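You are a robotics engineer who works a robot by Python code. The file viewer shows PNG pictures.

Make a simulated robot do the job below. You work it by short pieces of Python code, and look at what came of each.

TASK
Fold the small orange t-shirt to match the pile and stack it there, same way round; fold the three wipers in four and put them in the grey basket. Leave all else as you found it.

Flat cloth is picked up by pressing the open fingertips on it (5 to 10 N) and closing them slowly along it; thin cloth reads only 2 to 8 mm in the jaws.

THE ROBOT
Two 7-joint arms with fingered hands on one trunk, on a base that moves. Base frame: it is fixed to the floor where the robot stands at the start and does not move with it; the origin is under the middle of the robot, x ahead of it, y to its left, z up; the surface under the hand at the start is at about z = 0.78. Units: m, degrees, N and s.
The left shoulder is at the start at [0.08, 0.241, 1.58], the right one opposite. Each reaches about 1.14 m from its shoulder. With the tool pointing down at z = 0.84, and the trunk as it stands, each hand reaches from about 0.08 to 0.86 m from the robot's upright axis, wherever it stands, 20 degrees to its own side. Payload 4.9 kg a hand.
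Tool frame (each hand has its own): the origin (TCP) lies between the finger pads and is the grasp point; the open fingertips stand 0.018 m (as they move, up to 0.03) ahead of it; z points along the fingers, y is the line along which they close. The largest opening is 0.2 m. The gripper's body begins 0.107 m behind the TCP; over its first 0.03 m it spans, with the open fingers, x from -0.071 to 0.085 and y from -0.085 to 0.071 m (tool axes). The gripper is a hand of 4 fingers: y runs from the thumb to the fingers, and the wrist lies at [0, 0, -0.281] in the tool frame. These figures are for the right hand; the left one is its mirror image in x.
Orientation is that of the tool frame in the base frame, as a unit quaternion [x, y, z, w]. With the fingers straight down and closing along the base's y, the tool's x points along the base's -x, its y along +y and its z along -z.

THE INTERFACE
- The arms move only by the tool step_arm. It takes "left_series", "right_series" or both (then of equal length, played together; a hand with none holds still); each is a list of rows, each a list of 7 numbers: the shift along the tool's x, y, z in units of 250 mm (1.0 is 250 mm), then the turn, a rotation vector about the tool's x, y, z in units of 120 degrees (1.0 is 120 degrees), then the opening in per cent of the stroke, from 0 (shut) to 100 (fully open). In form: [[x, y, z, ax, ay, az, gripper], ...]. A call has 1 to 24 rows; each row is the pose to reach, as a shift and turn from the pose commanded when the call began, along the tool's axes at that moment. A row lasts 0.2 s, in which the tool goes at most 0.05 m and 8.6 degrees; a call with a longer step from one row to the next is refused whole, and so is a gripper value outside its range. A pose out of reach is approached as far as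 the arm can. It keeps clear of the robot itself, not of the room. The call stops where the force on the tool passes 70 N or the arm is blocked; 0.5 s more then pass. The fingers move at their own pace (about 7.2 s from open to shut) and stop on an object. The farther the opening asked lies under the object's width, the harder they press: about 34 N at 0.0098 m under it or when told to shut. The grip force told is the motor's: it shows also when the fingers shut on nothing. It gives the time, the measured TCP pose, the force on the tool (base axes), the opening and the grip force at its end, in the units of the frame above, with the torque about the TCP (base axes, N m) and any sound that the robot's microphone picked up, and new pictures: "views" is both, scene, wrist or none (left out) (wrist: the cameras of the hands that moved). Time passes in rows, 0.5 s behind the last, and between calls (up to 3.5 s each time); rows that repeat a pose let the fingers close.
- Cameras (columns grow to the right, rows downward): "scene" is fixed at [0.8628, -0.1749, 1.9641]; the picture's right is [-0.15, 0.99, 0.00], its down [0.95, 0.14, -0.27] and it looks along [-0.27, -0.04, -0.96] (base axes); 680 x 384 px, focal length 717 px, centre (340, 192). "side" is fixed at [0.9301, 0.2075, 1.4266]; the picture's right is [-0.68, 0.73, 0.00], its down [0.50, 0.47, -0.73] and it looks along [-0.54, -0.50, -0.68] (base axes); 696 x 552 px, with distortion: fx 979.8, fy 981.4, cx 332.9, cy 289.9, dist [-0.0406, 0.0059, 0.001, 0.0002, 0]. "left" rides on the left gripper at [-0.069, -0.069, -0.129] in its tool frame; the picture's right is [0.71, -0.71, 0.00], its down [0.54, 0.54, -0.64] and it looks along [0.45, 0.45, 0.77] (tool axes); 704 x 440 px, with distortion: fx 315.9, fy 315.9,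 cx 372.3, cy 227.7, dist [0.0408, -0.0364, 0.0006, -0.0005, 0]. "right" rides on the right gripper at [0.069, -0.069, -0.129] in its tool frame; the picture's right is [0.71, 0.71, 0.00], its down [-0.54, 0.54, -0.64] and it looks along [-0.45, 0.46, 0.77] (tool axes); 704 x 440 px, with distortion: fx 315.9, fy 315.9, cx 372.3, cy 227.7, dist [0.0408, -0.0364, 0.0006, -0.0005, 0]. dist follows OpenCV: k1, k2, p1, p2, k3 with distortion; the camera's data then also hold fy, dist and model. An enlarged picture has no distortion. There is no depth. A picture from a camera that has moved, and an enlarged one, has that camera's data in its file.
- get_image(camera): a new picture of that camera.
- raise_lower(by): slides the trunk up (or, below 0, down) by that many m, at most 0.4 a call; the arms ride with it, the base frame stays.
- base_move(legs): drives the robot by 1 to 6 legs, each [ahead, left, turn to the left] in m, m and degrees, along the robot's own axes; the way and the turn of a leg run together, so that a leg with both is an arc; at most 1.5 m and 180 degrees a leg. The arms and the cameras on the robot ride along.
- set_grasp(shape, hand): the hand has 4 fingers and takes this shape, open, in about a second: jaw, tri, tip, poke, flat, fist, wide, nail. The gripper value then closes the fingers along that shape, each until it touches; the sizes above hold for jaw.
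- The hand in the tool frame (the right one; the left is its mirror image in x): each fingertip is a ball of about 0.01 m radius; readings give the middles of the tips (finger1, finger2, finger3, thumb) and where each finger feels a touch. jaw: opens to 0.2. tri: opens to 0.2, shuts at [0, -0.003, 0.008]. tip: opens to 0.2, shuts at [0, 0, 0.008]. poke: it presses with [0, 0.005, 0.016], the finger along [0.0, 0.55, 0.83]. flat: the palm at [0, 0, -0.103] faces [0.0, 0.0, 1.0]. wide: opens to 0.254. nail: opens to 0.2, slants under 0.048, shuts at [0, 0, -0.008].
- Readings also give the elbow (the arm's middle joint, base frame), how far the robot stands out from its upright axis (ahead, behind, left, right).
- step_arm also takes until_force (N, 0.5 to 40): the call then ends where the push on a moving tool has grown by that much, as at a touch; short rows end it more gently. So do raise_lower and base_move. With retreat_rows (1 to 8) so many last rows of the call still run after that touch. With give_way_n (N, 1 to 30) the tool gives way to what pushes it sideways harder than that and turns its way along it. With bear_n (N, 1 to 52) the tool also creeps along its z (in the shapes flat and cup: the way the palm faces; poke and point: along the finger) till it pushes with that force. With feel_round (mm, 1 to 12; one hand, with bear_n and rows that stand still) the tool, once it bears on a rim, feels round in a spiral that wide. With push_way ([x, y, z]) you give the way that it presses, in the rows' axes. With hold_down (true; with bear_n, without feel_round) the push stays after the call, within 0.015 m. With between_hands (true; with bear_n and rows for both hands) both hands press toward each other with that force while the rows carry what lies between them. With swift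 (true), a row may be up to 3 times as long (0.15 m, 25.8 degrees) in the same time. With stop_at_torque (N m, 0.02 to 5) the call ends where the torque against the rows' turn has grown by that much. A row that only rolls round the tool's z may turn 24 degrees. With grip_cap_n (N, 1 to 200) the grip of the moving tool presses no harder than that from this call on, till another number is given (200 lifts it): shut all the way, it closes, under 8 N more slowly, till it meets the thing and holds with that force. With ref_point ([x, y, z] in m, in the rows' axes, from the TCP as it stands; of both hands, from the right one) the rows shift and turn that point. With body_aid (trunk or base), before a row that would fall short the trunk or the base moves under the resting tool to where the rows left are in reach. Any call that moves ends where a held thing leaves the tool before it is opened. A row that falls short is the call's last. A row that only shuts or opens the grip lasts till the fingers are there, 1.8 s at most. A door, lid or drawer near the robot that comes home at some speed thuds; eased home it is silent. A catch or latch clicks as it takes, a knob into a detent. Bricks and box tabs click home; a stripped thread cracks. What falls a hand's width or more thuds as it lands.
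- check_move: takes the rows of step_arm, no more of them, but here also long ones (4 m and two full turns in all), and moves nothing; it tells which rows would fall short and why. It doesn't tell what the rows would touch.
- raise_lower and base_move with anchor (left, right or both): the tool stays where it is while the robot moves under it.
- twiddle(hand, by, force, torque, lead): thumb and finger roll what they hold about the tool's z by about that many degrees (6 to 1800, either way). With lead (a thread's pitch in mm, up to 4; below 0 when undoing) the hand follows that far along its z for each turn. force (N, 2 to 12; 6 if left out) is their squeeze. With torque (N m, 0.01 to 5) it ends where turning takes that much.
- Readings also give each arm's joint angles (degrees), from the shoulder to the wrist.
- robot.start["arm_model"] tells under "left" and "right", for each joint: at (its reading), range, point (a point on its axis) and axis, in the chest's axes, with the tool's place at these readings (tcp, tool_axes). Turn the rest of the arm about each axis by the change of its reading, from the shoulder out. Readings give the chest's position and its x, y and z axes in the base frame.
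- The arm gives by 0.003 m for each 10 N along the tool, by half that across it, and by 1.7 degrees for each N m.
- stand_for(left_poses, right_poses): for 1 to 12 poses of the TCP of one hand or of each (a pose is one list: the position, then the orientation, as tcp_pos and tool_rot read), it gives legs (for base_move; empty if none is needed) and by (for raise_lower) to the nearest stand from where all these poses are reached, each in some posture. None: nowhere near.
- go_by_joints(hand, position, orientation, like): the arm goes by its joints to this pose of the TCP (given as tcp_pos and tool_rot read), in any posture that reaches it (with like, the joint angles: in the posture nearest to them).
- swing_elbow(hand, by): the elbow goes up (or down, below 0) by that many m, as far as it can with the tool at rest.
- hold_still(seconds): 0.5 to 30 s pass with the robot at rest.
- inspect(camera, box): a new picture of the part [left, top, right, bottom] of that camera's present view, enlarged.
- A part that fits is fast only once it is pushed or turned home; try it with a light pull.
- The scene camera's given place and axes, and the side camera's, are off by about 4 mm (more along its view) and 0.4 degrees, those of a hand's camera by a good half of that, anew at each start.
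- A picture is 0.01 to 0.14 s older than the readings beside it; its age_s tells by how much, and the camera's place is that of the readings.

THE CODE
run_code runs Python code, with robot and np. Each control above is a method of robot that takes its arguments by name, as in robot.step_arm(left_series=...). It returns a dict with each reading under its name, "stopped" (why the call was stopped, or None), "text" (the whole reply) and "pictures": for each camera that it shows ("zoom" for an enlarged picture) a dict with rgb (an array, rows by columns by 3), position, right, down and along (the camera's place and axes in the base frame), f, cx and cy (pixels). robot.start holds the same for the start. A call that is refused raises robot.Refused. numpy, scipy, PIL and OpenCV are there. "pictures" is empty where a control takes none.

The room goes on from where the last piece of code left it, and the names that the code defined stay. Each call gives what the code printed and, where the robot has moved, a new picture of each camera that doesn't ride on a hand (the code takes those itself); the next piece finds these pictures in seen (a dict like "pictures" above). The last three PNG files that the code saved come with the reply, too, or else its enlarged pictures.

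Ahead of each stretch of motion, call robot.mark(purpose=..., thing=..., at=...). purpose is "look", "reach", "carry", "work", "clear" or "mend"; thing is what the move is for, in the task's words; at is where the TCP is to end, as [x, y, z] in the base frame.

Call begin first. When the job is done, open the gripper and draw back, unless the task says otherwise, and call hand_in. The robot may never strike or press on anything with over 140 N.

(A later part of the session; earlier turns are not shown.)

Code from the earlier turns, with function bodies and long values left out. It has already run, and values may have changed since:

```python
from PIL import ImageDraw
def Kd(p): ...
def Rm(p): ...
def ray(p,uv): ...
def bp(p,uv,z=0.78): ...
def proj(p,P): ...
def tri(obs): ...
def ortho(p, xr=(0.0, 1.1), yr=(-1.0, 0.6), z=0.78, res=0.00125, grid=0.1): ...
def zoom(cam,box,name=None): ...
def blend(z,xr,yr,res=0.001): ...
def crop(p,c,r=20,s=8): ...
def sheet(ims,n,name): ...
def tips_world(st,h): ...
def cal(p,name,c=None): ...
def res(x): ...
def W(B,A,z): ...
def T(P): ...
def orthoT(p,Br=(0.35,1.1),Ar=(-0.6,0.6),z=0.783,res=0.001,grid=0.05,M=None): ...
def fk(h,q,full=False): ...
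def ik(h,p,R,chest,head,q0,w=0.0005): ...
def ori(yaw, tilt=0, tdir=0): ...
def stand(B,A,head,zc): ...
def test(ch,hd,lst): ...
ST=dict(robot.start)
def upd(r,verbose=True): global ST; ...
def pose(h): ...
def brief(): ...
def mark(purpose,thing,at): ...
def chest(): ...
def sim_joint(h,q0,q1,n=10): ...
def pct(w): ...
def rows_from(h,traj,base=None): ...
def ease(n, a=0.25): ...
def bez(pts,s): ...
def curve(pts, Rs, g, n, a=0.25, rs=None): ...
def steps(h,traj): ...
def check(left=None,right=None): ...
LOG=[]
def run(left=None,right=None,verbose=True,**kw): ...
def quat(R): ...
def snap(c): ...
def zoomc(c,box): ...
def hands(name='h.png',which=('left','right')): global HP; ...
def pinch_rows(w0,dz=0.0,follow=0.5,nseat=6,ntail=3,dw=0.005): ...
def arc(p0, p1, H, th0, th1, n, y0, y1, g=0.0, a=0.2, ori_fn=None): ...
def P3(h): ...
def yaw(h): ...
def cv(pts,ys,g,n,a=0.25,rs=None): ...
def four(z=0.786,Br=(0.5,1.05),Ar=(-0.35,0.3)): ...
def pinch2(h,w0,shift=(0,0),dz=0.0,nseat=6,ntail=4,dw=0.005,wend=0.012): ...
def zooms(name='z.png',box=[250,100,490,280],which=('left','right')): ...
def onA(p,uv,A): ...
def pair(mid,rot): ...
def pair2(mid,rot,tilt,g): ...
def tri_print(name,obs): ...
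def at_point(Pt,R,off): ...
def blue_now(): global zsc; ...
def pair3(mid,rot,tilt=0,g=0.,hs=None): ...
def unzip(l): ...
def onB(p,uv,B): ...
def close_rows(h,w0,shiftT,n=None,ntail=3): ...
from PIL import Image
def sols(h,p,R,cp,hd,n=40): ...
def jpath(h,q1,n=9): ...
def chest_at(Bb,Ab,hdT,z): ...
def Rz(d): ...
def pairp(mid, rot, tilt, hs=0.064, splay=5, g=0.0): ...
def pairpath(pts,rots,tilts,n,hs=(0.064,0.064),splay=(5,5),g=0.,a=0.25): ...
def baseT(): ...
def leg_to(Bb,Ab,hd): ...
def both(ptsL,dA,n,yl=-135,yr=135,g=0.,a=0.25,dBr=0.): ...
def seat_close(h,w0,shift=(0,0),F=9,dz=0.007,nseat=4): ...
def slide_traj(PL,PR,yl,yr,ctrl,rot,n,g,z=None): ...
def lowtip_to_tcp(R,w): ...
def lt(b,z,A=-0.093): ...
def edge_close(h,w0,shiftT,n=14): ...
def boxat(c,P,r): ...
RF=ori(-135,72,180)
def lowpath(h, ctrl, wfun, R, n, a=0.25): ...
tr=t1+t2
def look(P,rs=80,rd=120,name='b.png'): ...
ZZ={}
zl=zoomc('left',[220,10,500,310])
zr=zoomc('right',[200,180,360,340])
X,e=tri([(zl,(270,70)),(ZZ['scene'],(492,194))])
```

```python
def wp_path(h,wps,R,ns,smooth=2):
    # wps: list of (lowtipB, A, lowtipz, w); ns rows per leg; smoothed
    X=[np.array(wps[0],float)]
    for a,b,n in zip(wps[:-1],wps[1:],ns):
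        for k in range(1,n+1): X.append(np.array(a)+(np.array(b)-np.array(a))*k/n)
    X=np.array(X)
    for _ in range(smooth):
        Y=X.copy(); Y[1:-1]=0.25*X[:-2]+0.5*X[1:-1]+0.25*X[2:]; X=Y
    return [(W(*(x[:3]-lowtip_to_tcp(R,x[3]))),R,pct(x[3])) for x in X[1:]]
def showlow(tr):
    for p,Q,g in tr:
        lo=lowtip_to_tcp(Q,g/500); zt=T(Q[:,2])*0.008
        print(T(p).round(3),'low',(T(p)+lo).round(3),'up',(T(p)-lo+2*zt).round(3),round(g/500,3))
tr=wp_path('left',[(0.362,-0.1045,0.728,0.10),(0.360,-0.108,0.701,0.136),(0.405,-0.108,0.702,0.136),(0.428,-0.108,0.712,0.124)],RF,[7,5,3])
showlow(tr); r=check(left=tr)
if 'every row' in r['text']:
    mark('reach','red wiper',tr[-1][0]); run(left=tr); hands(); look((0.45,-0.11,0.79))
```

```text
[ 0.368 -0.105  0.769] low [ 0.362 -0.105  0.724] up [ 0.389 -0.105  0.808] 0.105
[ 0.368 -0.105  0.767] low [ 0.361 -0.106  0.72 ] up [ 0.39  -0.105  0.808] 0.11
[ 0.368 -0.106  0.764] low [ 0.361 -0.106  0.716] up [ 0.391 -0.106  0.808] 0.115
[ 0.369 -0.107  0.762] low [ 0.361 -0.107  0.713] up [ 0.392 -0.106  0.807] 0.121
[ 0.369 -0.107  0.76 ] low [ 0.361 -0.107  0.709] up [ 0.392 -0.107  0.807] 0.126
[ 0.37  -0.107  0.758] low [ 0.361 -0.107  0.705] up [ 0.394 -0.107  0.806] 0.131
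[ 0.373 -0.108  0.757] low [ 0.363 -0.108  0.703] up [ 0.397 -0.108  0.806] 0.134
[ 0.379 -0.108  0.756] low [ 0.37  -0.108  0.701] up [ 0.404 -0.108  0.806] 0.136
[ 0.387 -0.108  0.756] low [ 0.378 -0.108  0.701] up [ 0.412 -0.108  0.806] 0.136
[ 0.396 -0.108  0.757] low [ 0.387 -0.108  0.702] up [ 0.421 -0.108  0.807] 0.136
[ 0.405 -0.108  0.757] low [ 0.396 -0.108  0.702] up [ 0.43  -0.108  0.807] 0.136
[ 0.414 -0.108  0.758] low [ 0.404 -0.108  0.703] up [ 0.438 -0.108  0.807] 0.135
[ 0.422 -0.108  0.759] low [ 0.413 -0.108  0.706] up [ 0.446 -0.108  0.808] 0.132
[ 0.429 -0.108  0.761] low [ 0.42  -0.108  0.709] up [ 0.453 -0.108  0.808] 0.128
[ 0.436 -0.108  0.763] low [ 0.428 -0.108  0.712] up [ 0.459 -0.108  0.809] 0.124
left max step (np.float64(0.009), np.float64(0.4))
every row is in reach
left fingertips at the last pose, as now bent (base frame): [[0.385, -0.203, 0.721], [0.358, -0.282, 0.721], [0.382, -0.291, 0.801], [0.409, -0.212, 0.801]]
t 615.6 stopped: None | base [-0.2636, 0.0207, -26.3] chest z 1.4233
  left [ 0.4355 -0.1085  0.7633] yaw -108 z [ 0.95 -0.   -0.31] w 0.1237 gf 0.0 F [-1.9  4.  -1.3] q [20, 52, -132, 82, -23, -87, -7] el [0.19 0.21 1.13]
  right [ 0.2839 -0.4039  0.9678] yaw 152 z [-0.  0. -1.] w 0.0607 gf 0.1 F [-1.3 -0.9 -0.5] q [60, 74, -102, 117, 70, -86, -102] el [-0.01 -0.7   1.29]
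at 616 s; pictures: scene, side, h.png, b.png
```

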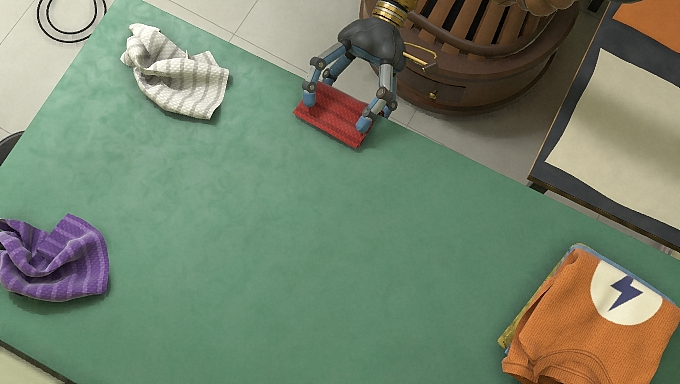

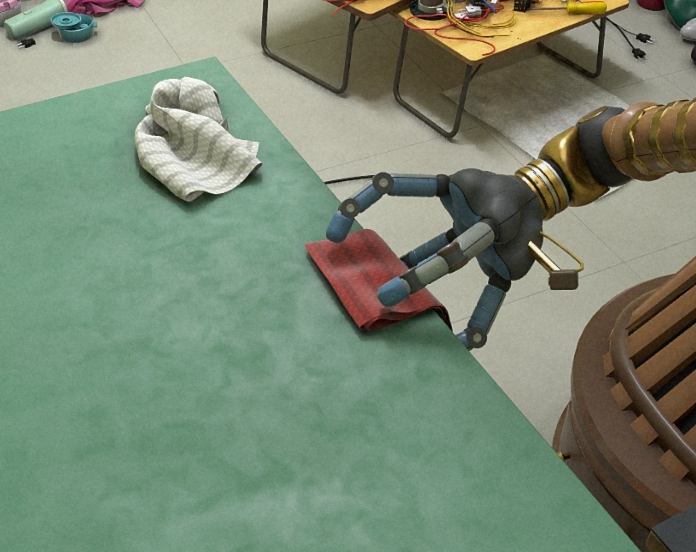

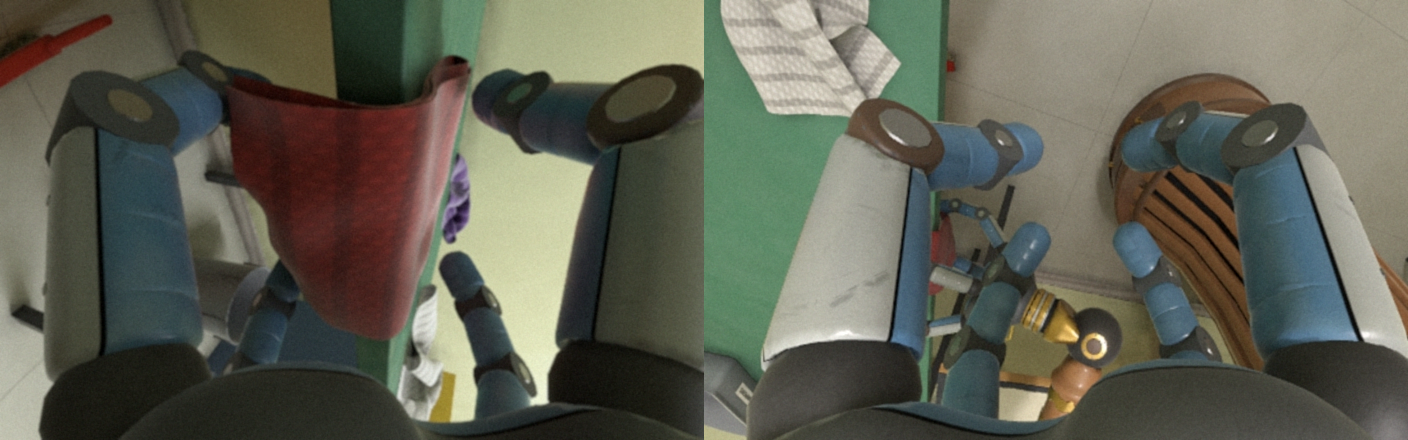

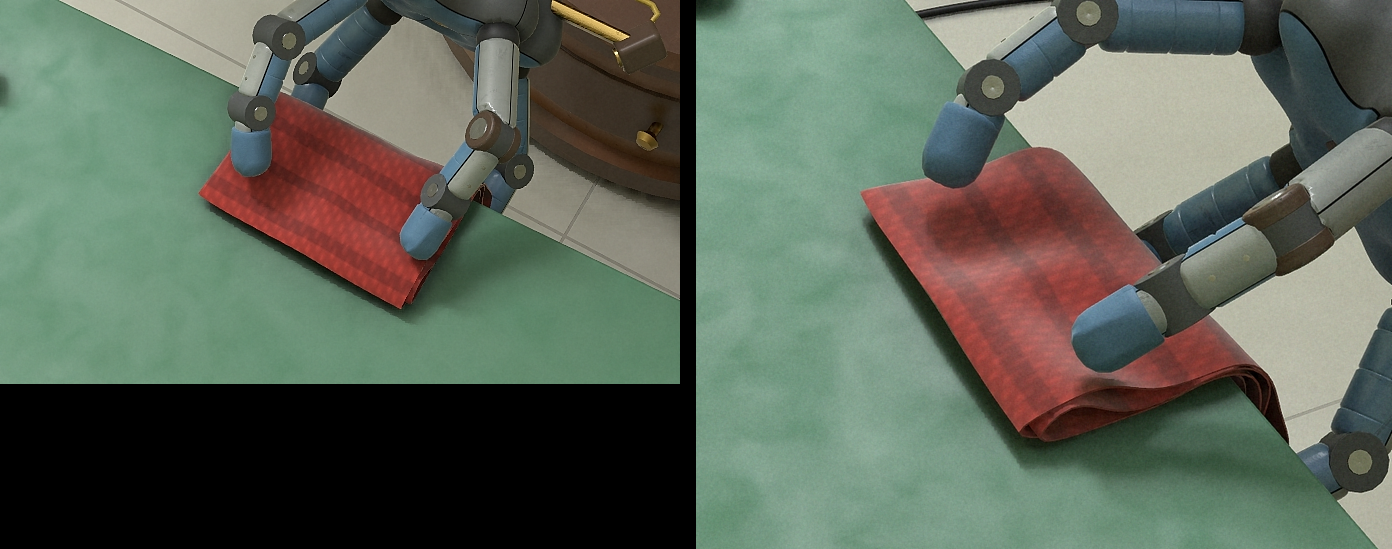

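```python
zl=zoomc('left',[170,40,490,350]); zr=zoomc('right',[200,170,330,310])
from PIL import ImageEnhance
a=Image.fromarray(zl['rgb']); a=Image.fromarray((255*(np.array(a)/255.)**0.6).astype(np.uint8))
d=ImageDraw.Draw(a)
for u in proj(zl,tips_world(ST,'left')): d.ellipse([u[0]-4,u[1]-4,u[0]+4,u[1]+4],outline='yellow')
b=Image.fromarray(zr['rgb']); b=Image.fromarray((255*(np.array(b)/255.)**0.7).astype(np.uint8)); d=ImageDraw.Draw(b)
for u in proj(zr,tips_world(ST,'left')): d.ellipse([u[0]-4,u[1]-4,u[0]+4,u[1]+4],outline='yellow')
sheet([a,b],2,'a.png')
print(np.array([T(v) for v in tips_world(ST,'left')]).round(4)); print(LOG[-1])
```

```text
[[ 0.4275 -0.058   0.7128]
 [ 0.4262 -0.1592  0.7125]
 [ 0.4587 -0.1592  0.8079]
 [ 0.4592 -0.0583  0.8096]]
time: 615.6
left_tcp_pos: [0.3764, -0.2444, 0.7633]
left_tool_rot: [0.685, -0.432, 0.572, -0.132]
left_wrist_force: [-0.5, 4.4, -1.3]
left_wrist_torque: [-0.61, -0.06, -0.84]
left_gripper_width: 0.1237
left_gripper_force: 0.0
left_shape: jaw
left_fingertips: [[-0.0715, 0.0003, 0.0079], [0.0, 0.072, 0.0072], [0.0709, 0.0003, 0.0084], [0.0004, -0.0719, 0.008]]
left_joint angles: [20.5, 51.9, -132.5, 82.5, -23.0, -86.7, -6.8]
left_elbow: [0.247, 0.132, 1.126]
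right_tcp_pos: [0.1369, -0.4743, 0.9678]
right_tool_rot: [-0.37, 0.929, 0.002, 0.001]
right_wrist_force: [-1.5, -0.4, -0.5]
right_wrist_torque: [0.32, -0.1, -0.04]
right_gripper_width: 0.0607
right_gripper_force: 0.1
right_shape: jaw
right_fingertips: [[0.0394, -0.0001, 0.0084], [-0.0005, 0.04, 0.0077], [-0.0398, -0.0003, 0.0083], [-0.0007, -0.0398, 0.0073]]
right_joint angles: [60.5, 73.8, -102.4, 116.6, 69.9, -86.4, -101.5]
right_elbow: [-0.237, -0.656, 1.29]
left joints allow a turn about the tool's z of: [180.0, -210.0]
trunk travel left (down, up): [-0.441, 0.399]
robot x, y, heading: [-0.2636, 0.0207, -26.3]
stands out: [0.73, 0.3, 0.42, 0.68]
chest position: [-0.2579, 0.0148, 1.4233]
chest axes: [[0.8938, -0.4485, -0.0042], [0.4485, 0.8938, 0.0013], [0.0032, -0.003, 1.0]]
at 616 s; pictures: a.png
```

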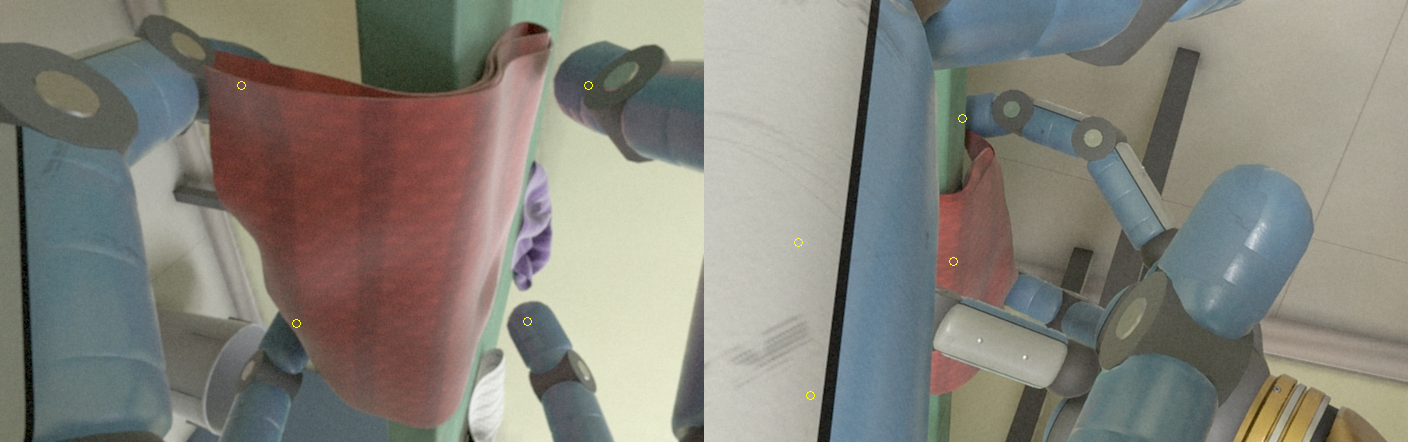

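```python
tr=wp_path('left',[(0.428,-0.108,0.712,0.124),(0.428,-0.110,0.686,0.158)],RF,[7],smooth=0)
r=check(left=tr)
if 'every row' in r['text']:
    mark('mend','red wiper',tr[-1][0]); run(left=tr); hands(); look((0.45,-0.11,0.79))
```

```text
left max step (np.float64(0.0028), np.float64(0.4))
every row is in reach
left fingertips at the last pose, as now bent (base frame): [[0.389, -0.197, 0.698], [0.356, -0.293, 0.698], [0.386, -0.302, 0.794], [0.418, -0.207, 0.795]]
t 617.4 stopped: None | base [-0.2636, 0.0207, -26.3] chest z 1.4233
  left [ 0.4393 -0.1103  0.7487] yaw -107 z [ 0.95  0.   -0.31] w 0.1543 gf 0.2 F [-1.   3.9 -0.3] q [19, 50, -132, 79, -24, -85, -5] el [0.18 0.2  1.12]
  right [ 0.2839 -0.4039  0.9678] yaw 152 z [-0.  0. -1.] w 0.0607 gf 0.1 F [-1.3 -0.9 -0.5] q [60, 74, -102, 117, 70, -86, -102] el [-0.01 -0.7   1.29]
at 617 s; pictures: scene, side, h.png, b.png
```

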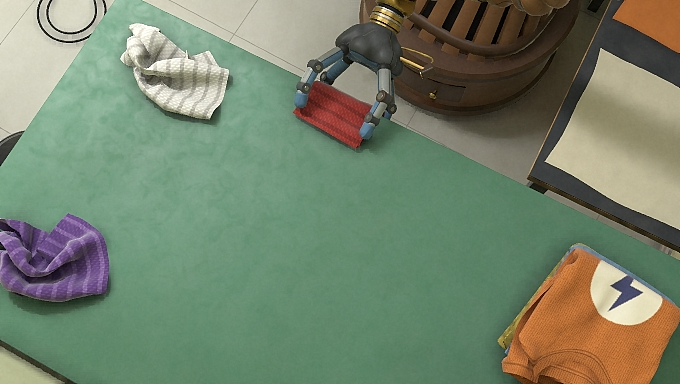

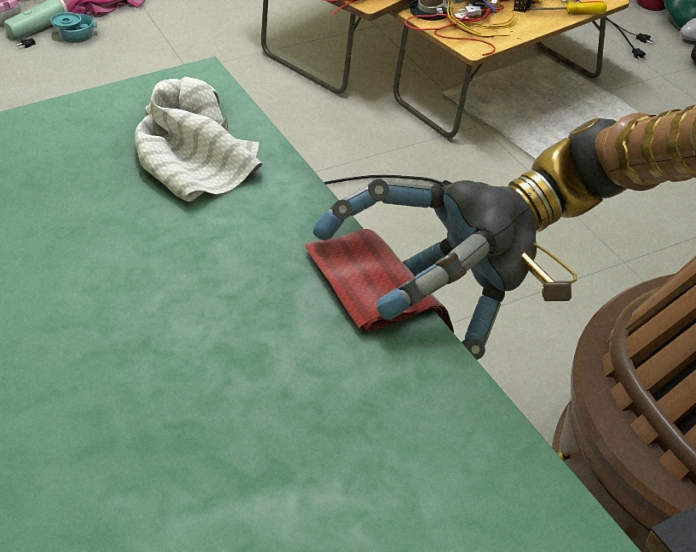

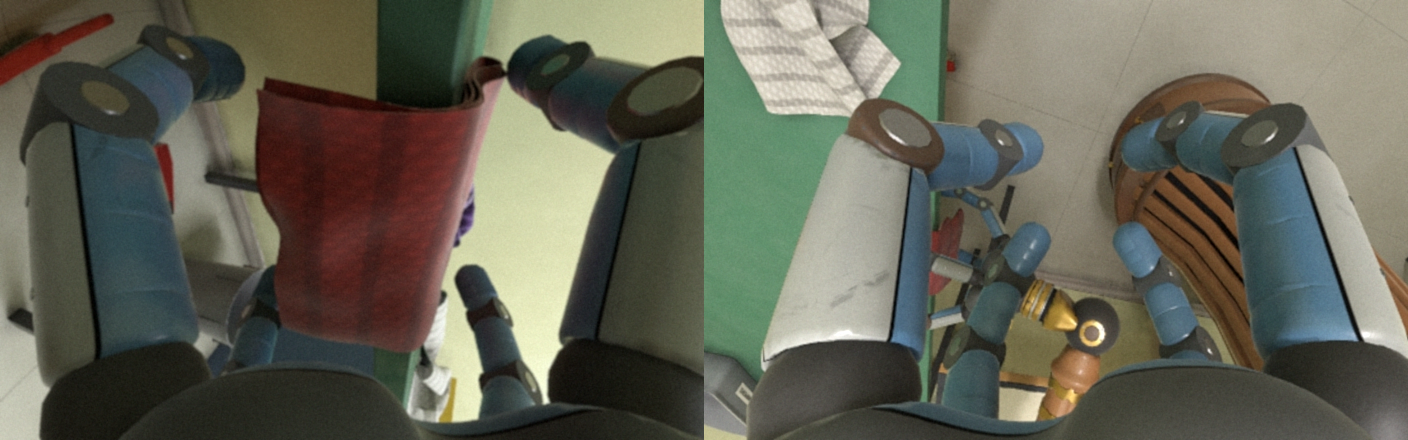

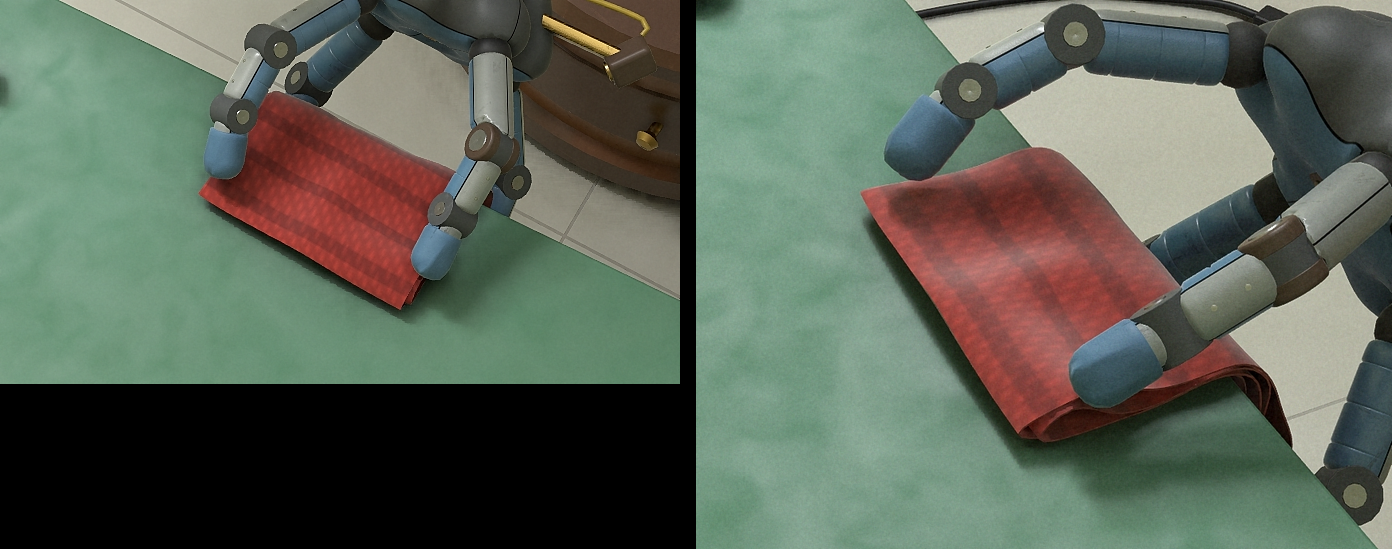

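```python
zl=zoomc('left',[170,40,490,360]); zr=zoomc('right',[200,170,330,310])
def gam(p,g=0.65): return Image.fromarray((255*(p['rgb']/255.)**g).astype(np.uint8))
sheet([gam(zl),gam(zr)],2,'a.png')
X,e=tri([(HP['left'],(279,327)),(HP['right'],(255,209))]); print(T(X),e)
for uv in [(258,90),(264,79),(260,190),(280,235)]: print(uv,onB(HP['left'],uv,0.40),onB(HP['left'],uv,0.41))
```

```text
[ 0.39604798 -0.16574497  0.71123755] [array([ 3.3, -3.3]), array([ 1.6, -0.3])]
(258, 90) [ 0.4        -0.04440265  0.72519757] [ 0.41       -0.04794591  0.71771129]
(264, 79) [ 0.4        -0.0411246   0.72803645] [ 0.41       -0.04427275  0.72089236]
(260, 190) [ 0.4        -0.0811649   0.71630856] [ 0.41       -0.08913926  0.70775086]
(280, 235) [ 0.4        -0.10262269  0.72034148] [ 0.41       -0.11318343  0.71226988]
at 617 s; pictures: a.png
```

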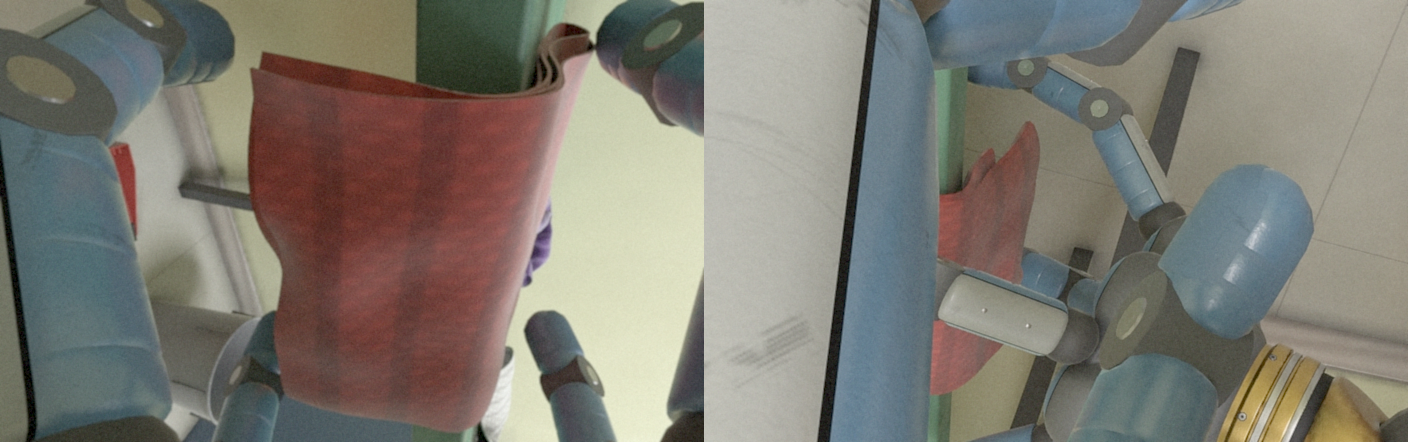

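```python
tr=wp_path('left',[(0.428,-0.110,0.688,0.1543),(0.434,-0.109,0.716,0.118),(0.426,-0.108,0.740,0.089),(0.403,-0.108,0.746,0.078),(0.400,-0.108,0.768,0.058),(0.401,-0.108,0.775,0.016)],RF,[7,6,4,4,9],smooth=1)
tr+= [(tr[-1][0],RF,0.)]*3
showlow(tr); r=check(left=tr)
if 'every row' in r['text']:
    mark('reach','red wiper',tr[-1][0]); run(left=tr); hands(); look((0.45,-0.11,0.79))
```

```text
[ 0.44  -0.11   0.751] low [ 0.429 -0.11   0.692] up [ 0.466 -0.11   0.806] 0.149
[ 0.44  -0.11   0.754] low [ 0.43  -0.11   0.696] up [ 0.466 -0.11   0.806] 0.144
[ 0.44  -0.11   0.756] low [ 0.431 -0.11   0.7  ] up [ 0.465 -0.11   0.807] 0.139
[ 0.441 -0.109  0.758] low [ 0.431 -0.109  0.704] up [ 0.465 -0.109  0.807] 0.134
[ 0.441 -0.109  0.76 ] low [ 0.432 -0.109  0.708] up [ 0.465 -0.109  0.808] 0.128
[ 0.441 -0.109  0.763] low [ 0.433 -0.109  0.712] up [ 0.464 -0.109  0.808] 0.123
[ 0.441 -0.109  0.765] low [ 0.433 -0.109  0.716] up [ 0.464 -0.109  0.809] 0.118
[ 0.44  -0.109  0.767] low [ 0.433 -0.109  0.72 ] up [ 0.462 -0.109  0.81 ] 0.113
[ 0.438 -0.109  0.77 ] low [ 0.431 -0.109  0.724] up [ 0.459 -0.109  0.81 ] 0.108
[ 0.436 -0.109  0.772] low [ 0.43  -0.109  0.728] up [ 0.457 -0.109  0.811] 0.103
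[ 0.434 -0.108  0.774] low [ 0.429 -0.108  0.732] up [ 0.455 -0.108  0.812] 0.099
[ 0.432 -0.108  0.777] low [ 0.427 -0.108  0.736] up [ 0.452 -0.108  0.813] 0.094
[ 0.429 -0.108  0.779] low [ 0.425 -0.108  0.739] up [ 0.449 -0.108  0.813] 0.09
[ 0.424 -0.108  0.78 ] low [ 0.42  -0.108  0.741] up [ 0.443 -0.108  0.813] 0.086
[ 0.418 -0.108  0.78 ] low [ 0.414 -0.108  0.743] up [ 0.437 -0.108  0.813] 0.083
[ 0.412 -0.108  0.781] low [ 0.409 -0.108  0.744] up [ 0.431 -0.108  0.812] 0.081
[ 0.407 -0.108  0.782] low [ 0.404 -0.108  0.747] up [ 0.426 -0.108  0.813] 0.077
[ 0.405 -0.108  0.785] low [ 0.402 -0.108  0.752] up [ 0.423 -0.108  0.814] 0.073
[ 0.404 -0.108  0.789] low [ 0.401 -0.108  0.757] up [ 0.421 -0.108  0.816] 0.068
[ 0.402 -0.108  0.793] low [ 0.401 -0.108  0.762] up [ 0.419 -0.108  0.818] 0.063
[ 0.401 -0.108  0.796] low [ 0.4   -0.108  0.767] up [ 0.417 -0.108  0.819] 0.058
[ 0.401 -0.108  0.796] low [ 0.4   -0.108  0.769] up [ 0.416 -0.108  0.818] 0.053
[ 0.4   -0.108  0.795] low [ 0.4   -0.108  0.77 ] up [ 0.415 -0.108  0.816] 0.049
[ 0.4   -0.108  0.794] low [ 0.4   -0.108  0.77 ] up [ 0.414 -0.108  0.813] 0.044
[ 0.399 -0.108  0.794] low [ 0.4   -0.108  0.771] up [ 0.413 -0.108  0.811] 0.039
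[ 0.399 -0.108  0.793] low [ 0.401 -0.108  0.772] up [ 0.413 -0.108  0.809] 0.035
[ 0.399 -0.108  0.792] low [ 0.401 -0.108  0.773] up [ 0.412 -0.108  0.806] 0.03
[ 0.398 -0.108  0.791] low [ 0.401 -0.108  0.773] up [ 0.411 -0.108  0.804] 0.025
[ 0.398 -0.108  0.79 ] low [ 0.401 -0.108  0.774] up [ 0.41  -0.108  0.802] 0.021
[ 0.397 -0.108  0.79 ] low [ 0.401 -0.108  0.775] up [ 0.409 -0.108  0.799] 0.016
[ 0.397 -0.108  0.79 ] low [ 0.403 -0.108  0.78 ] up [ 0.407 -0.108  0.794] 0.0
[ 0.397 -0.108  0.79 ] low [ 0.403 -0.108  0.78 ] up [ 0.407 -0.108  0.794] 0.0
[ 0.397 -0.108  0.79 ] low [ 0.403 -0.108  0.78 ] up [ 0.407 -0.108  0.794] 0.0
left max step (np.float64(0.0061), np.float64(0.2))
every row is in reach
left fingertips at the last pose, as now bent (base frame): [[0.351, -0.169, 0.727], [0.311, -0.287, 0.727], [0.346, -0.299, 0.846], [0.387, -0.181, 0.847]]
t 626.5 stopped: None | base [-0.2636, 0.0207, -26.3] chest z 1.4225
  left [ 0.3981 -0.1081  0.7898] yaw -107 z [ 0.95 -0.   -0.31] w 0.0273 gf 25.3 F [-1.5  3.4  0.9] q [22, 53, -134, 91, -23, -93, -9] el [0.19 0.22 1.13]
  right [ 0.2839 -0.404   0.9678] yaw 152 z [-0.    0.01 -1.  ] w 0.0607 gf 0.1 F [-1.3 -1.  -0.5] q [60, 74, -102, 117, 70, -86, -102] el [-0.01 -0.7   1.29]
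at 626 s; pictures: scene, side, h.png, b.png
```

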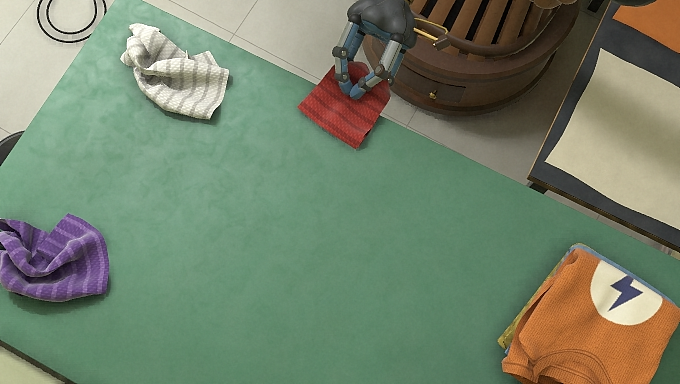

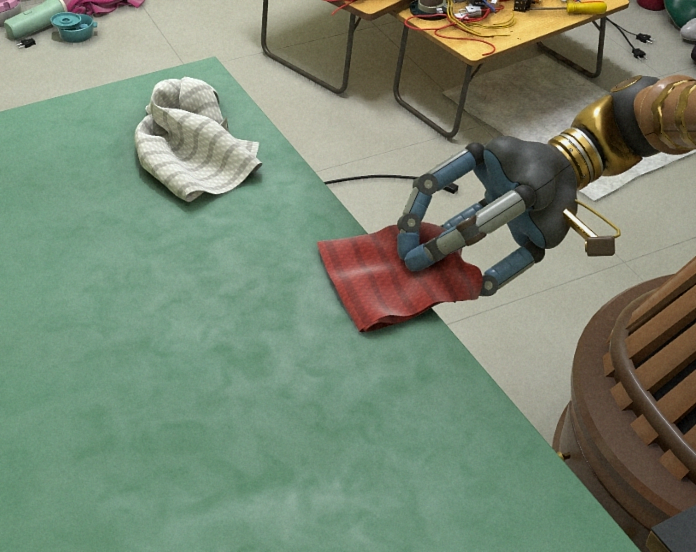

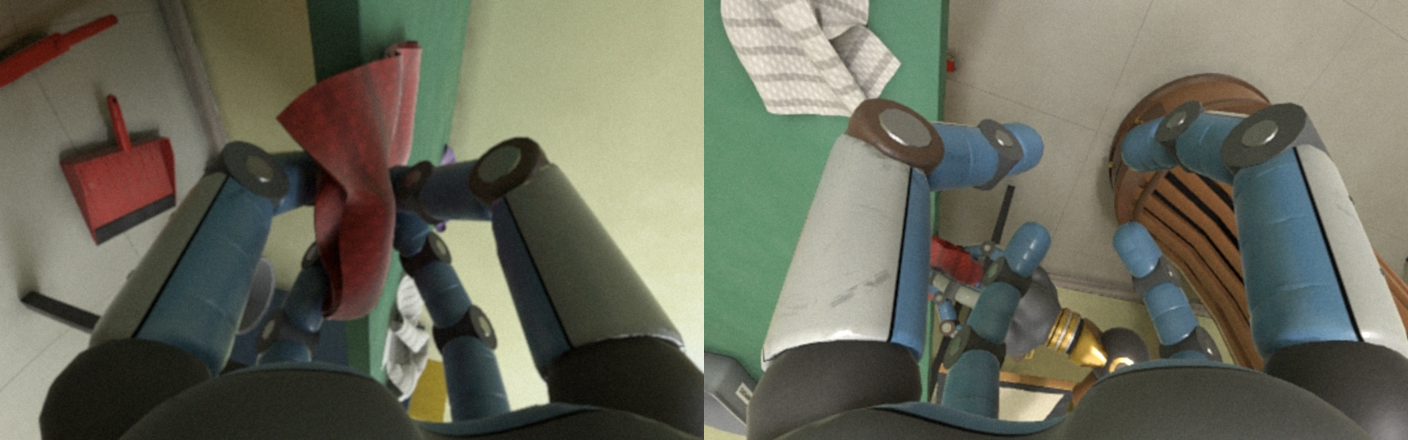

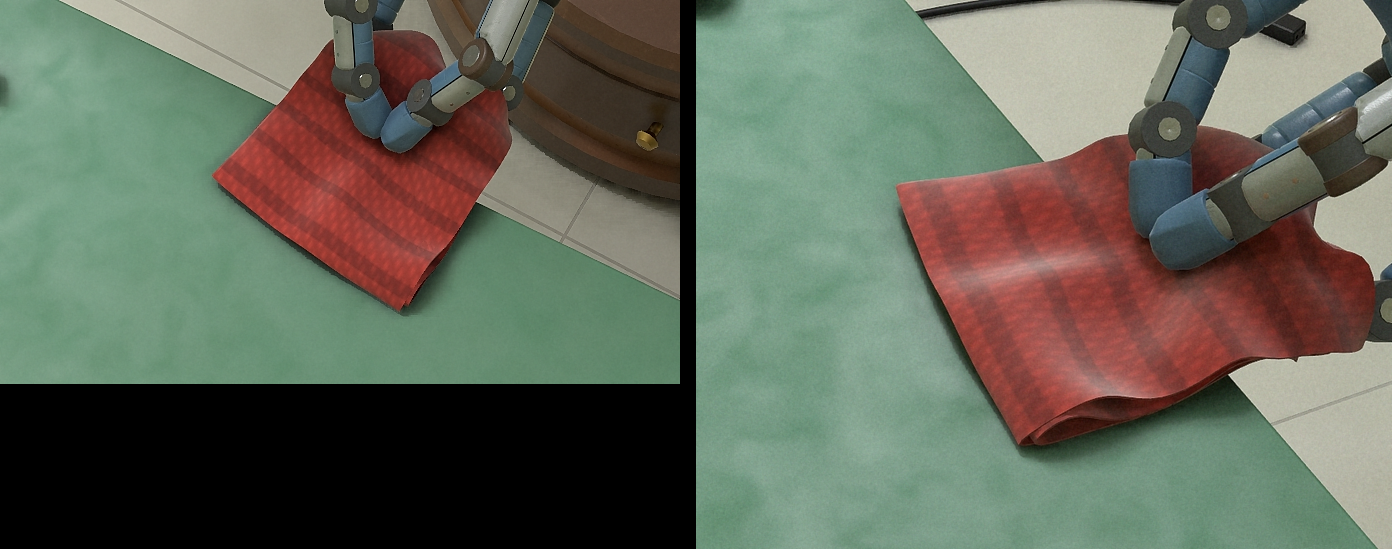

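```python
p=snap('scene'); print(p['position'])
print(robot.start['arm_model']['left'] if False else [ (j['range']) for j in robot.start['arm_model']['left']['joints']] if isinstance(robot.start['arm_model']['left'],dict) and 'joints' in robot.start['arm_model']['left'] else robot.start['arm_model']['left'])
```

```text
[ 0.86421885 -0.17351555  1.9696502 ]
{'at': [-77.48, 45.91, 93.12, 103.43, -46.2, -97.03, 65.67], 'range': [[-107.0, 107.0], [-66.0, 124.0], [-147.0, 147.0], [2.0, 147.0], [-164.0, 164.0], [-115.0, 115.0], [-172.0, 172.0]], 'point': [[0.0748, 0.2439, 0.1103], [0.0751, 0.2437, 0.0], [0.0963, 0.1495, -0.0932], [0.1857, -0.0599, -0.3119], [0.3207, -0.0317, -0.3236], [0.5744, 0.0833, -0.2884], [0.5747, 0.0831, -0.3584]], 'axis': [[-0.0031, 0.0017, 1.0], [-0.9762, -0.2168, -0.0026], [-0.1579, 0.7024, 0.6941], [0.2015, -0.6652, 0.719], [-0.9036, -0.4095, -0.1257], [0.4123, -0.911, 0.0042], [-0.0047, 0.0025, 1.0]], 'slides': [False, False, False, False, False, False, False], 'tcp': [0.5757, 0.0826, -0.5691], 'tool_axes': [[-1.0, -0.0003, -0.0047], [-0.0002, 1.0, -0.0025], [0.0047, -0.0025, -1.0]]}
at 626 s; pictures: none, as the robot has not moved
```

```python
q0=np.array(ST['left_joint angles'])
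def chain(h,poses,cp,hd,q):
    out=[]
    for P,R in poses:
        q,e,ea,el=ik(h,W(*P),R,cp,hd,q); out.append((np.round(q).astype(int).tolist(),round(e,4),round(ea,1),T(el).round(2)))
    return out
for (Bb,Ab,hd) in [(0.10,-0.06,-10),(0.10,-0.06,0),(0.10,-0.06,10)]:
  for cz in (1.42,):
    cp,h2=chest_at(Bb,Ab,hd,cz); print(Bb,Ab,hd)
    for o in chain('left',[((0.8,0.1,0.95),ori(-135,60,180)),((0.85,0.3,1.0),ori(-135,40,180)),((0.95,0.435,1.0),ori(-130,20,185)),((0.955,0.44,0.88),ori(-130,20,185)),((0.885,0.435,0.805),ori(-130,15,185)),((0.86,0.433,0.82),ori(-130,5,185)),((0.85,0.43,0.95),ori(-130,5,185))],cp,h2,q0): print('  ',o)
sd=snap('side'); sc=snap('scene')
print(proj(sd,np.array([W(0.9,0.43,0.8)])),proj(sc,np.array([W(0.9,0.43,0.8)])))
```

```text
0.1 -0.06 -10
   ([51, 83, -139, 125, -9, -80, -12], np.float64(0.0), np.float64(0.0), array([0.57, 0.43, 1.34]))
   ([62, 111, -141, 119, 15, -35, -16], np.float64(0.0), np.float64(0.0), array([0.51, 0.49, 1.55]))
   ([62, 103, -131, 82, 100, -36, -103], np.float64(0.0), np.float64(0.0), array([0.52, 0.49, 1.5 ]))
   ([59, 92, -135, 72, 96, -31, -104], np.float64(0.0), np.float64(0.0), array([0.54, 0.48, 1.41]))
   ([60, 88, -140, 75, 92, -29, -100], np.float64(0.0), np.float64(0.0), array([0.53, 0.49, 1.38]))
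   ([60, 88, -136, 73, 102, -42, -110], np.float64(0.0), np.float64(0.0), array([0.53, 0.49, 1.38]))
   ([69, 96, -123, 86, 96, -54, -105], np.float64(0.0), np.float64(0.0), array([0.48, 0.53, 1.44]))
0.1 -0.06 0
   ([43, 79, -132, 120, -7, -76, -20], np.float64(0.0), np.float64(0.0), array([0.52, 0.45, 1.31]))
   ([52, 106, -134, 114, 25, -36, -29], np.float64(0.0), np.float64(0.0), array([0.47, 0.51, 1.51]))
   ([50, 98, -124, 75, 97, -42, -105], np.float64(0.0), np.float64(0.0), array([0.5 , 0.5 , 1.46]))
   ([46, 87, -127, 64, 94, -37, -108], np.float64(0.0), np.float64(0.0), array([0.51, 0.48, 1.37]))
   ([48, 83, -132, 68, 91, -36, -104], np.float64(0.0), np.float64(0.0), array([0.5 , 0.49, 1.34]))
   ([47, 84, -129, 65, 99, -48, -112], np.float64(0.0), np.float64(0.0), array([0.51, 0.48, 1.35]))
   ([55, 92, -118, 79, 95, -58, -107], np.float64(0.0), np.float64(0.0), array([0.47, 0.53, 1.41]))
0.1 -0.06 10
   ([34, 74, -126, 114, -6, -72, -28], np.float64(0.0), np.float64(0.0), array([0.47, 0.46, 1.28]))
   ([48, 92, -120, 107, 37, -43, -55], np.float64(0.0), np.float64(0.0), array([0.41, 0.55, 1.42]))
   ([39, 86, -106, 65, 84, -55, -109], np.float64(0.0), np.float64(0.0), array([0.46, 0.5 , 1.38]))
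   ([34, 76, -108, 53, 83, -48, -115], np.float64(0.0), np.float64(0.0), array([0.48, 0.46, 1.3 ]))
   ([38, 73, -113, 58, 80, -48, -112], np.float64(0.0), np.float64(0.0), array([0.45, 0.48, 1.27]))
   ([36, 74, -111, 54, 87, -59, -117], np.float64(0.0), np.float64(0.0), array([0.47, 0.47, 1.28]))
   ([43, 81, -103, 71, 83, -71, -110], np.float64(0.0), np.float64(0.0), array([0.44, 0.52, 1.34]))
[[  97.72475003 1246.80492069]] [[517.30010141 510.94402817]]
at 626 s; pictures: none, as the robot has not moved
```

```python
RB=ori(-130,20,185)
P=P3('left')
tr=cv([P,(0.41,-0.108,0.92),(0.50,-0.02,1.06),(0.575,0.44,1.03)],[pose('left')[1],ori(-135,55,180),ori(-133,35,182),RB],0.,24,rs=[0,0.25,0.6,1])
r=check(left=tr)
cp,hd=chest(); q=q0
for p,Q,g in tr[::2]+[tr[-1]]:
    q,e,ea,el=ik('left',p,Q,cp,hd,q); print(T(p).round(3),np.round(q).astype(int),round(e,4),T(el).round(2))
```

```text
left max step (np.float64(0.0355), np.float64(3.5))
every row is in reach
left fingertips at the last pose, as now bent (base frame): [[0.681, 0.242, 1.022], [0.676, 0.222, 1.022], [0.695, 0.223, 1.03], [0.699, 0.237, 1.029]]
[ 0.399 -0.108  0.798] [  22   53 -133   92  -22  -93  -10] 0.0 [0.2  0.22 1.13]
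[ 0.404 -0.105  0.832] [  25   57 -132   99  -18  -92  -14] 0.0 [0.21 0.24 1.16]
[ 0.42  -0.088  0.885] [  30   63 -128  108  -10  -91  -19] 0.0 [0.23 0.28 1.2 ]
[ 0.443 -0.048  0.938] [  36   71 -124  116    2  -86  -24] 0.0 [0.24 0.33 1.26]
[0.468 0.006 0.977] [  44   78 -120  120   13  -79  -29] 0.0 [0.23 0.39 1.31]
[0.49  0.068 1.003] [  51   84 -117  120   24  -71  -36] 0.0 [0.2  0.44 1.36]
[0.51  0.134 1.019] [  56   90 -115  118   36  -62  -44] 0.0 [0.18 0.48 1.4 ]
[0.528 0.202 1.029] [  61   94 -115  113   48  -55  -54] 0.0 [0.15 0.5  1.44]
[0.544 0.271 1.033] [  64   97 -115  107   59  -49  -66] 0.0 [0.13 0.52 1.46]
[0.558 0.341 1.034] [  67   97 -115   99   71  -48  -81] 0.0 [0.11 0.53 1.46]
[0.568 0.398 1.032] [  68   96 -113   92   80  -49  -94] 0.0 [0.11 0.53 1.45]
[0.574 0.432 1.031] [  68   95 -113   86   85  -50 -101] 0.0 [0.11 0.54 1.44]
[0.575 0.44  1.03 ] [  68   95 -113   85   86  -51 -103] 0.0 [0.11 0.54 1.44]
at 626 s; pictures: scene, side
```

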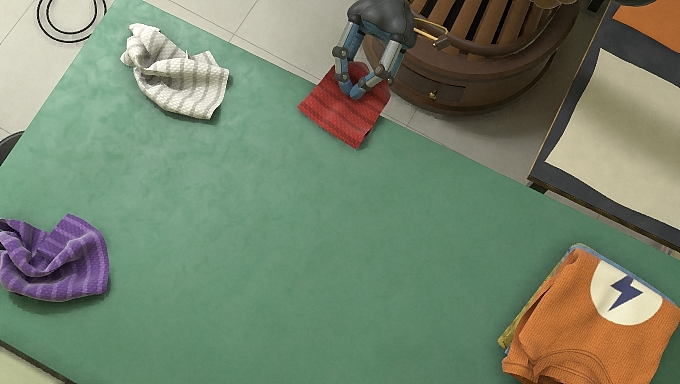

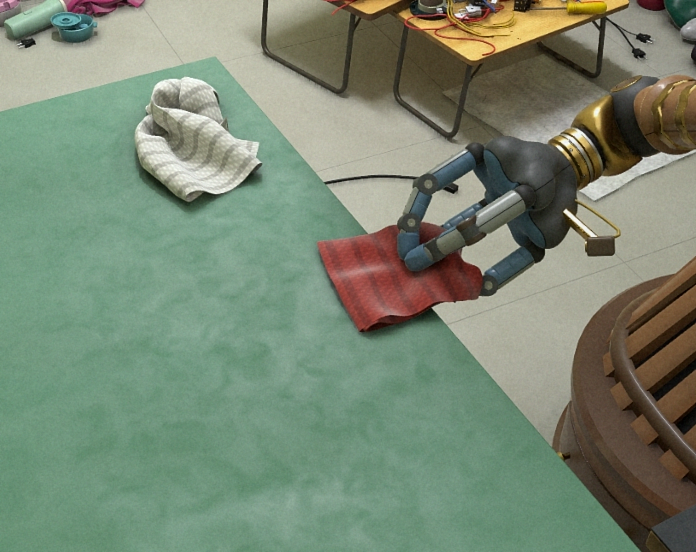

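```python
tr=cv([P,(0.41,-0.108,0.92),(0.50,-0.02,1.03),(0.57,0.44,1.005)],[pose('left')[1],ori(-135,55,180),ori(-133,35,182),RB],0.,22,rs=[0,0.25,0.6,1])
r=check(left=tr)
if 'every row' in r['text']:
    mark('carry','red wiper',tr[-1][0]); run(left=tr); hands(); look((0.58,0.42,0.98),90,160)
```

```text
left max step (np.float64(0.0379), np.float64(3.8))
every row is in reach
left fingertips at the last pose, as now bent (base frame): [[0.676, 0.244, 0.997], [0.672, 0.224, 0.997], [0.691, 0.225, 1.005], [0.694, 0.238, 1.004]]
t 632.1 stopped: None | base [-0.2636, 0.0207, -26.3] chest z 1.4224
  left [0.5697 0.441  1.003 ] yaw -128 z [ 0.34  0.03 -0.94] w 0.0268 gf 25.5 F [0.  2.4 0.3] q [66, 100, -122, 86, 90, -41, -101] el [0.12 0.52 1.48]
  right [ 0.2841 -0.4021  0.9683] yaw 152 z [-0.  0. -1.] w 0.0607 gf 0.1 F [-0.7 -0.5  0. ] q [60, 74, -102, 117, 70, -86, -102] el [-0.01 -0.7   1.29]
at 632 s; pictures: scene, side, h.png, b.png
```

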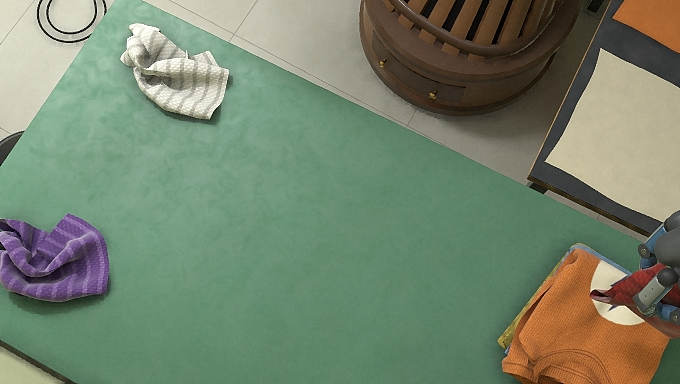

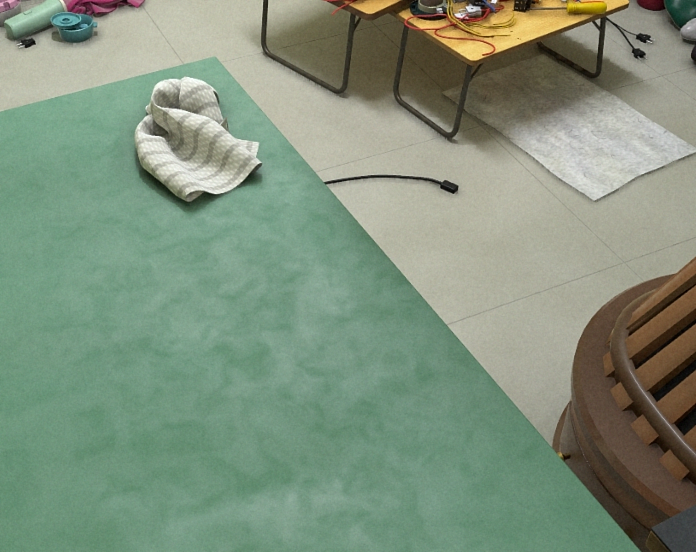

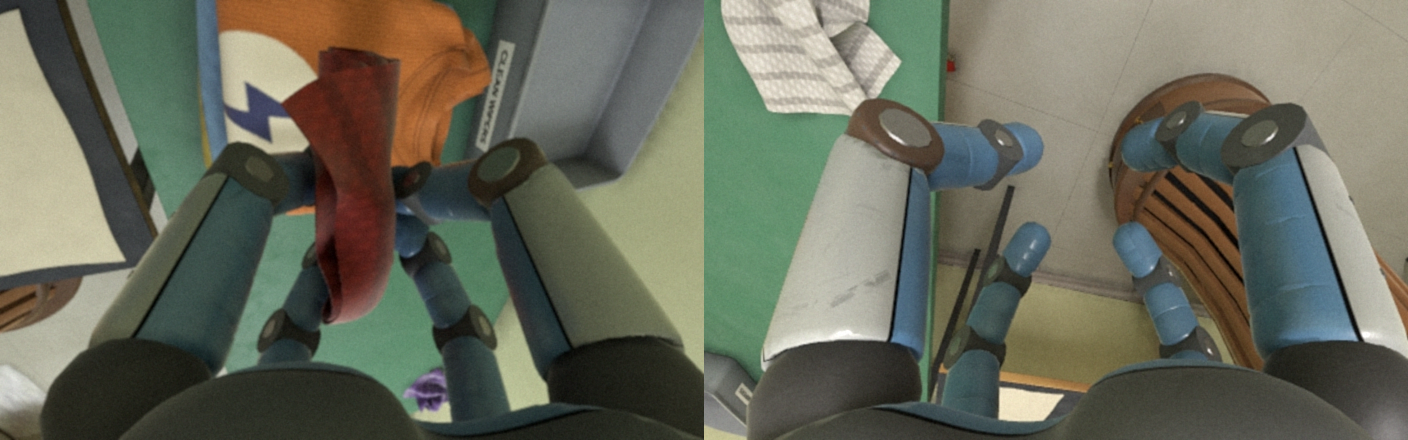

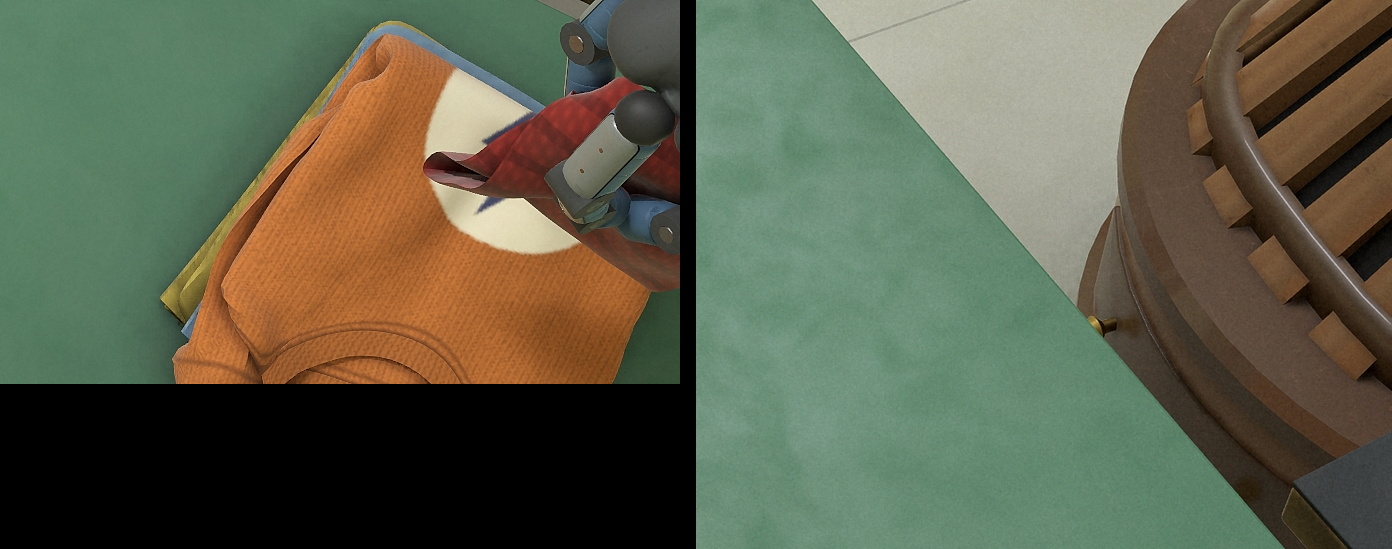

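```python
HB0=HP['left']
leg=leg_to(0.10,-0.066,-7.3); print(leg)
mark('carry','red wiper',W(0.926,0.44,1.003))
upd(robot.base_move(legs=[leg])); print(baseT()); hands()
HB1=HP['left']
sheet([orthoT(HB1,(0.7,1.1),(0.22,0.66),0.873,0.0007,0.05),orthoT(HB1,(0.7,1.1),(0.22,0.66),0.785,0.0007,0.05)],2,'o.png')
```

```text
[0.3530611051258275, 0.045477724441509645, 8.881784197001252e-16]
t 635.7 stopped: None | base [0.0716, -0.0967, -26.6] chest z 1.4224
  left [0.9224 0.4394 1.0031] yaw -128 z [ 0.34  0.03 -0.94] w 0.0268 gf 24.9 F [-0.8  1.1 -0.4] q [66, 100, -122, 86, 91, -42, -101] el [0.47 0.52 1.47]
  right [ 0.6378 -0.4037  0.9682] yaw 153 z [-0.  0. -1.] w 0.0607 gf 0.1 F [-0.9 -0.2 -0.3] q [60, 74, -102, 117, 70, -86, -102] el [ 0.34 -0.7   1.29]
[ 0.09918157 -0.06812097 -7.6       ]
at 636 s; pictures: scene, side, h.png, o.png
```

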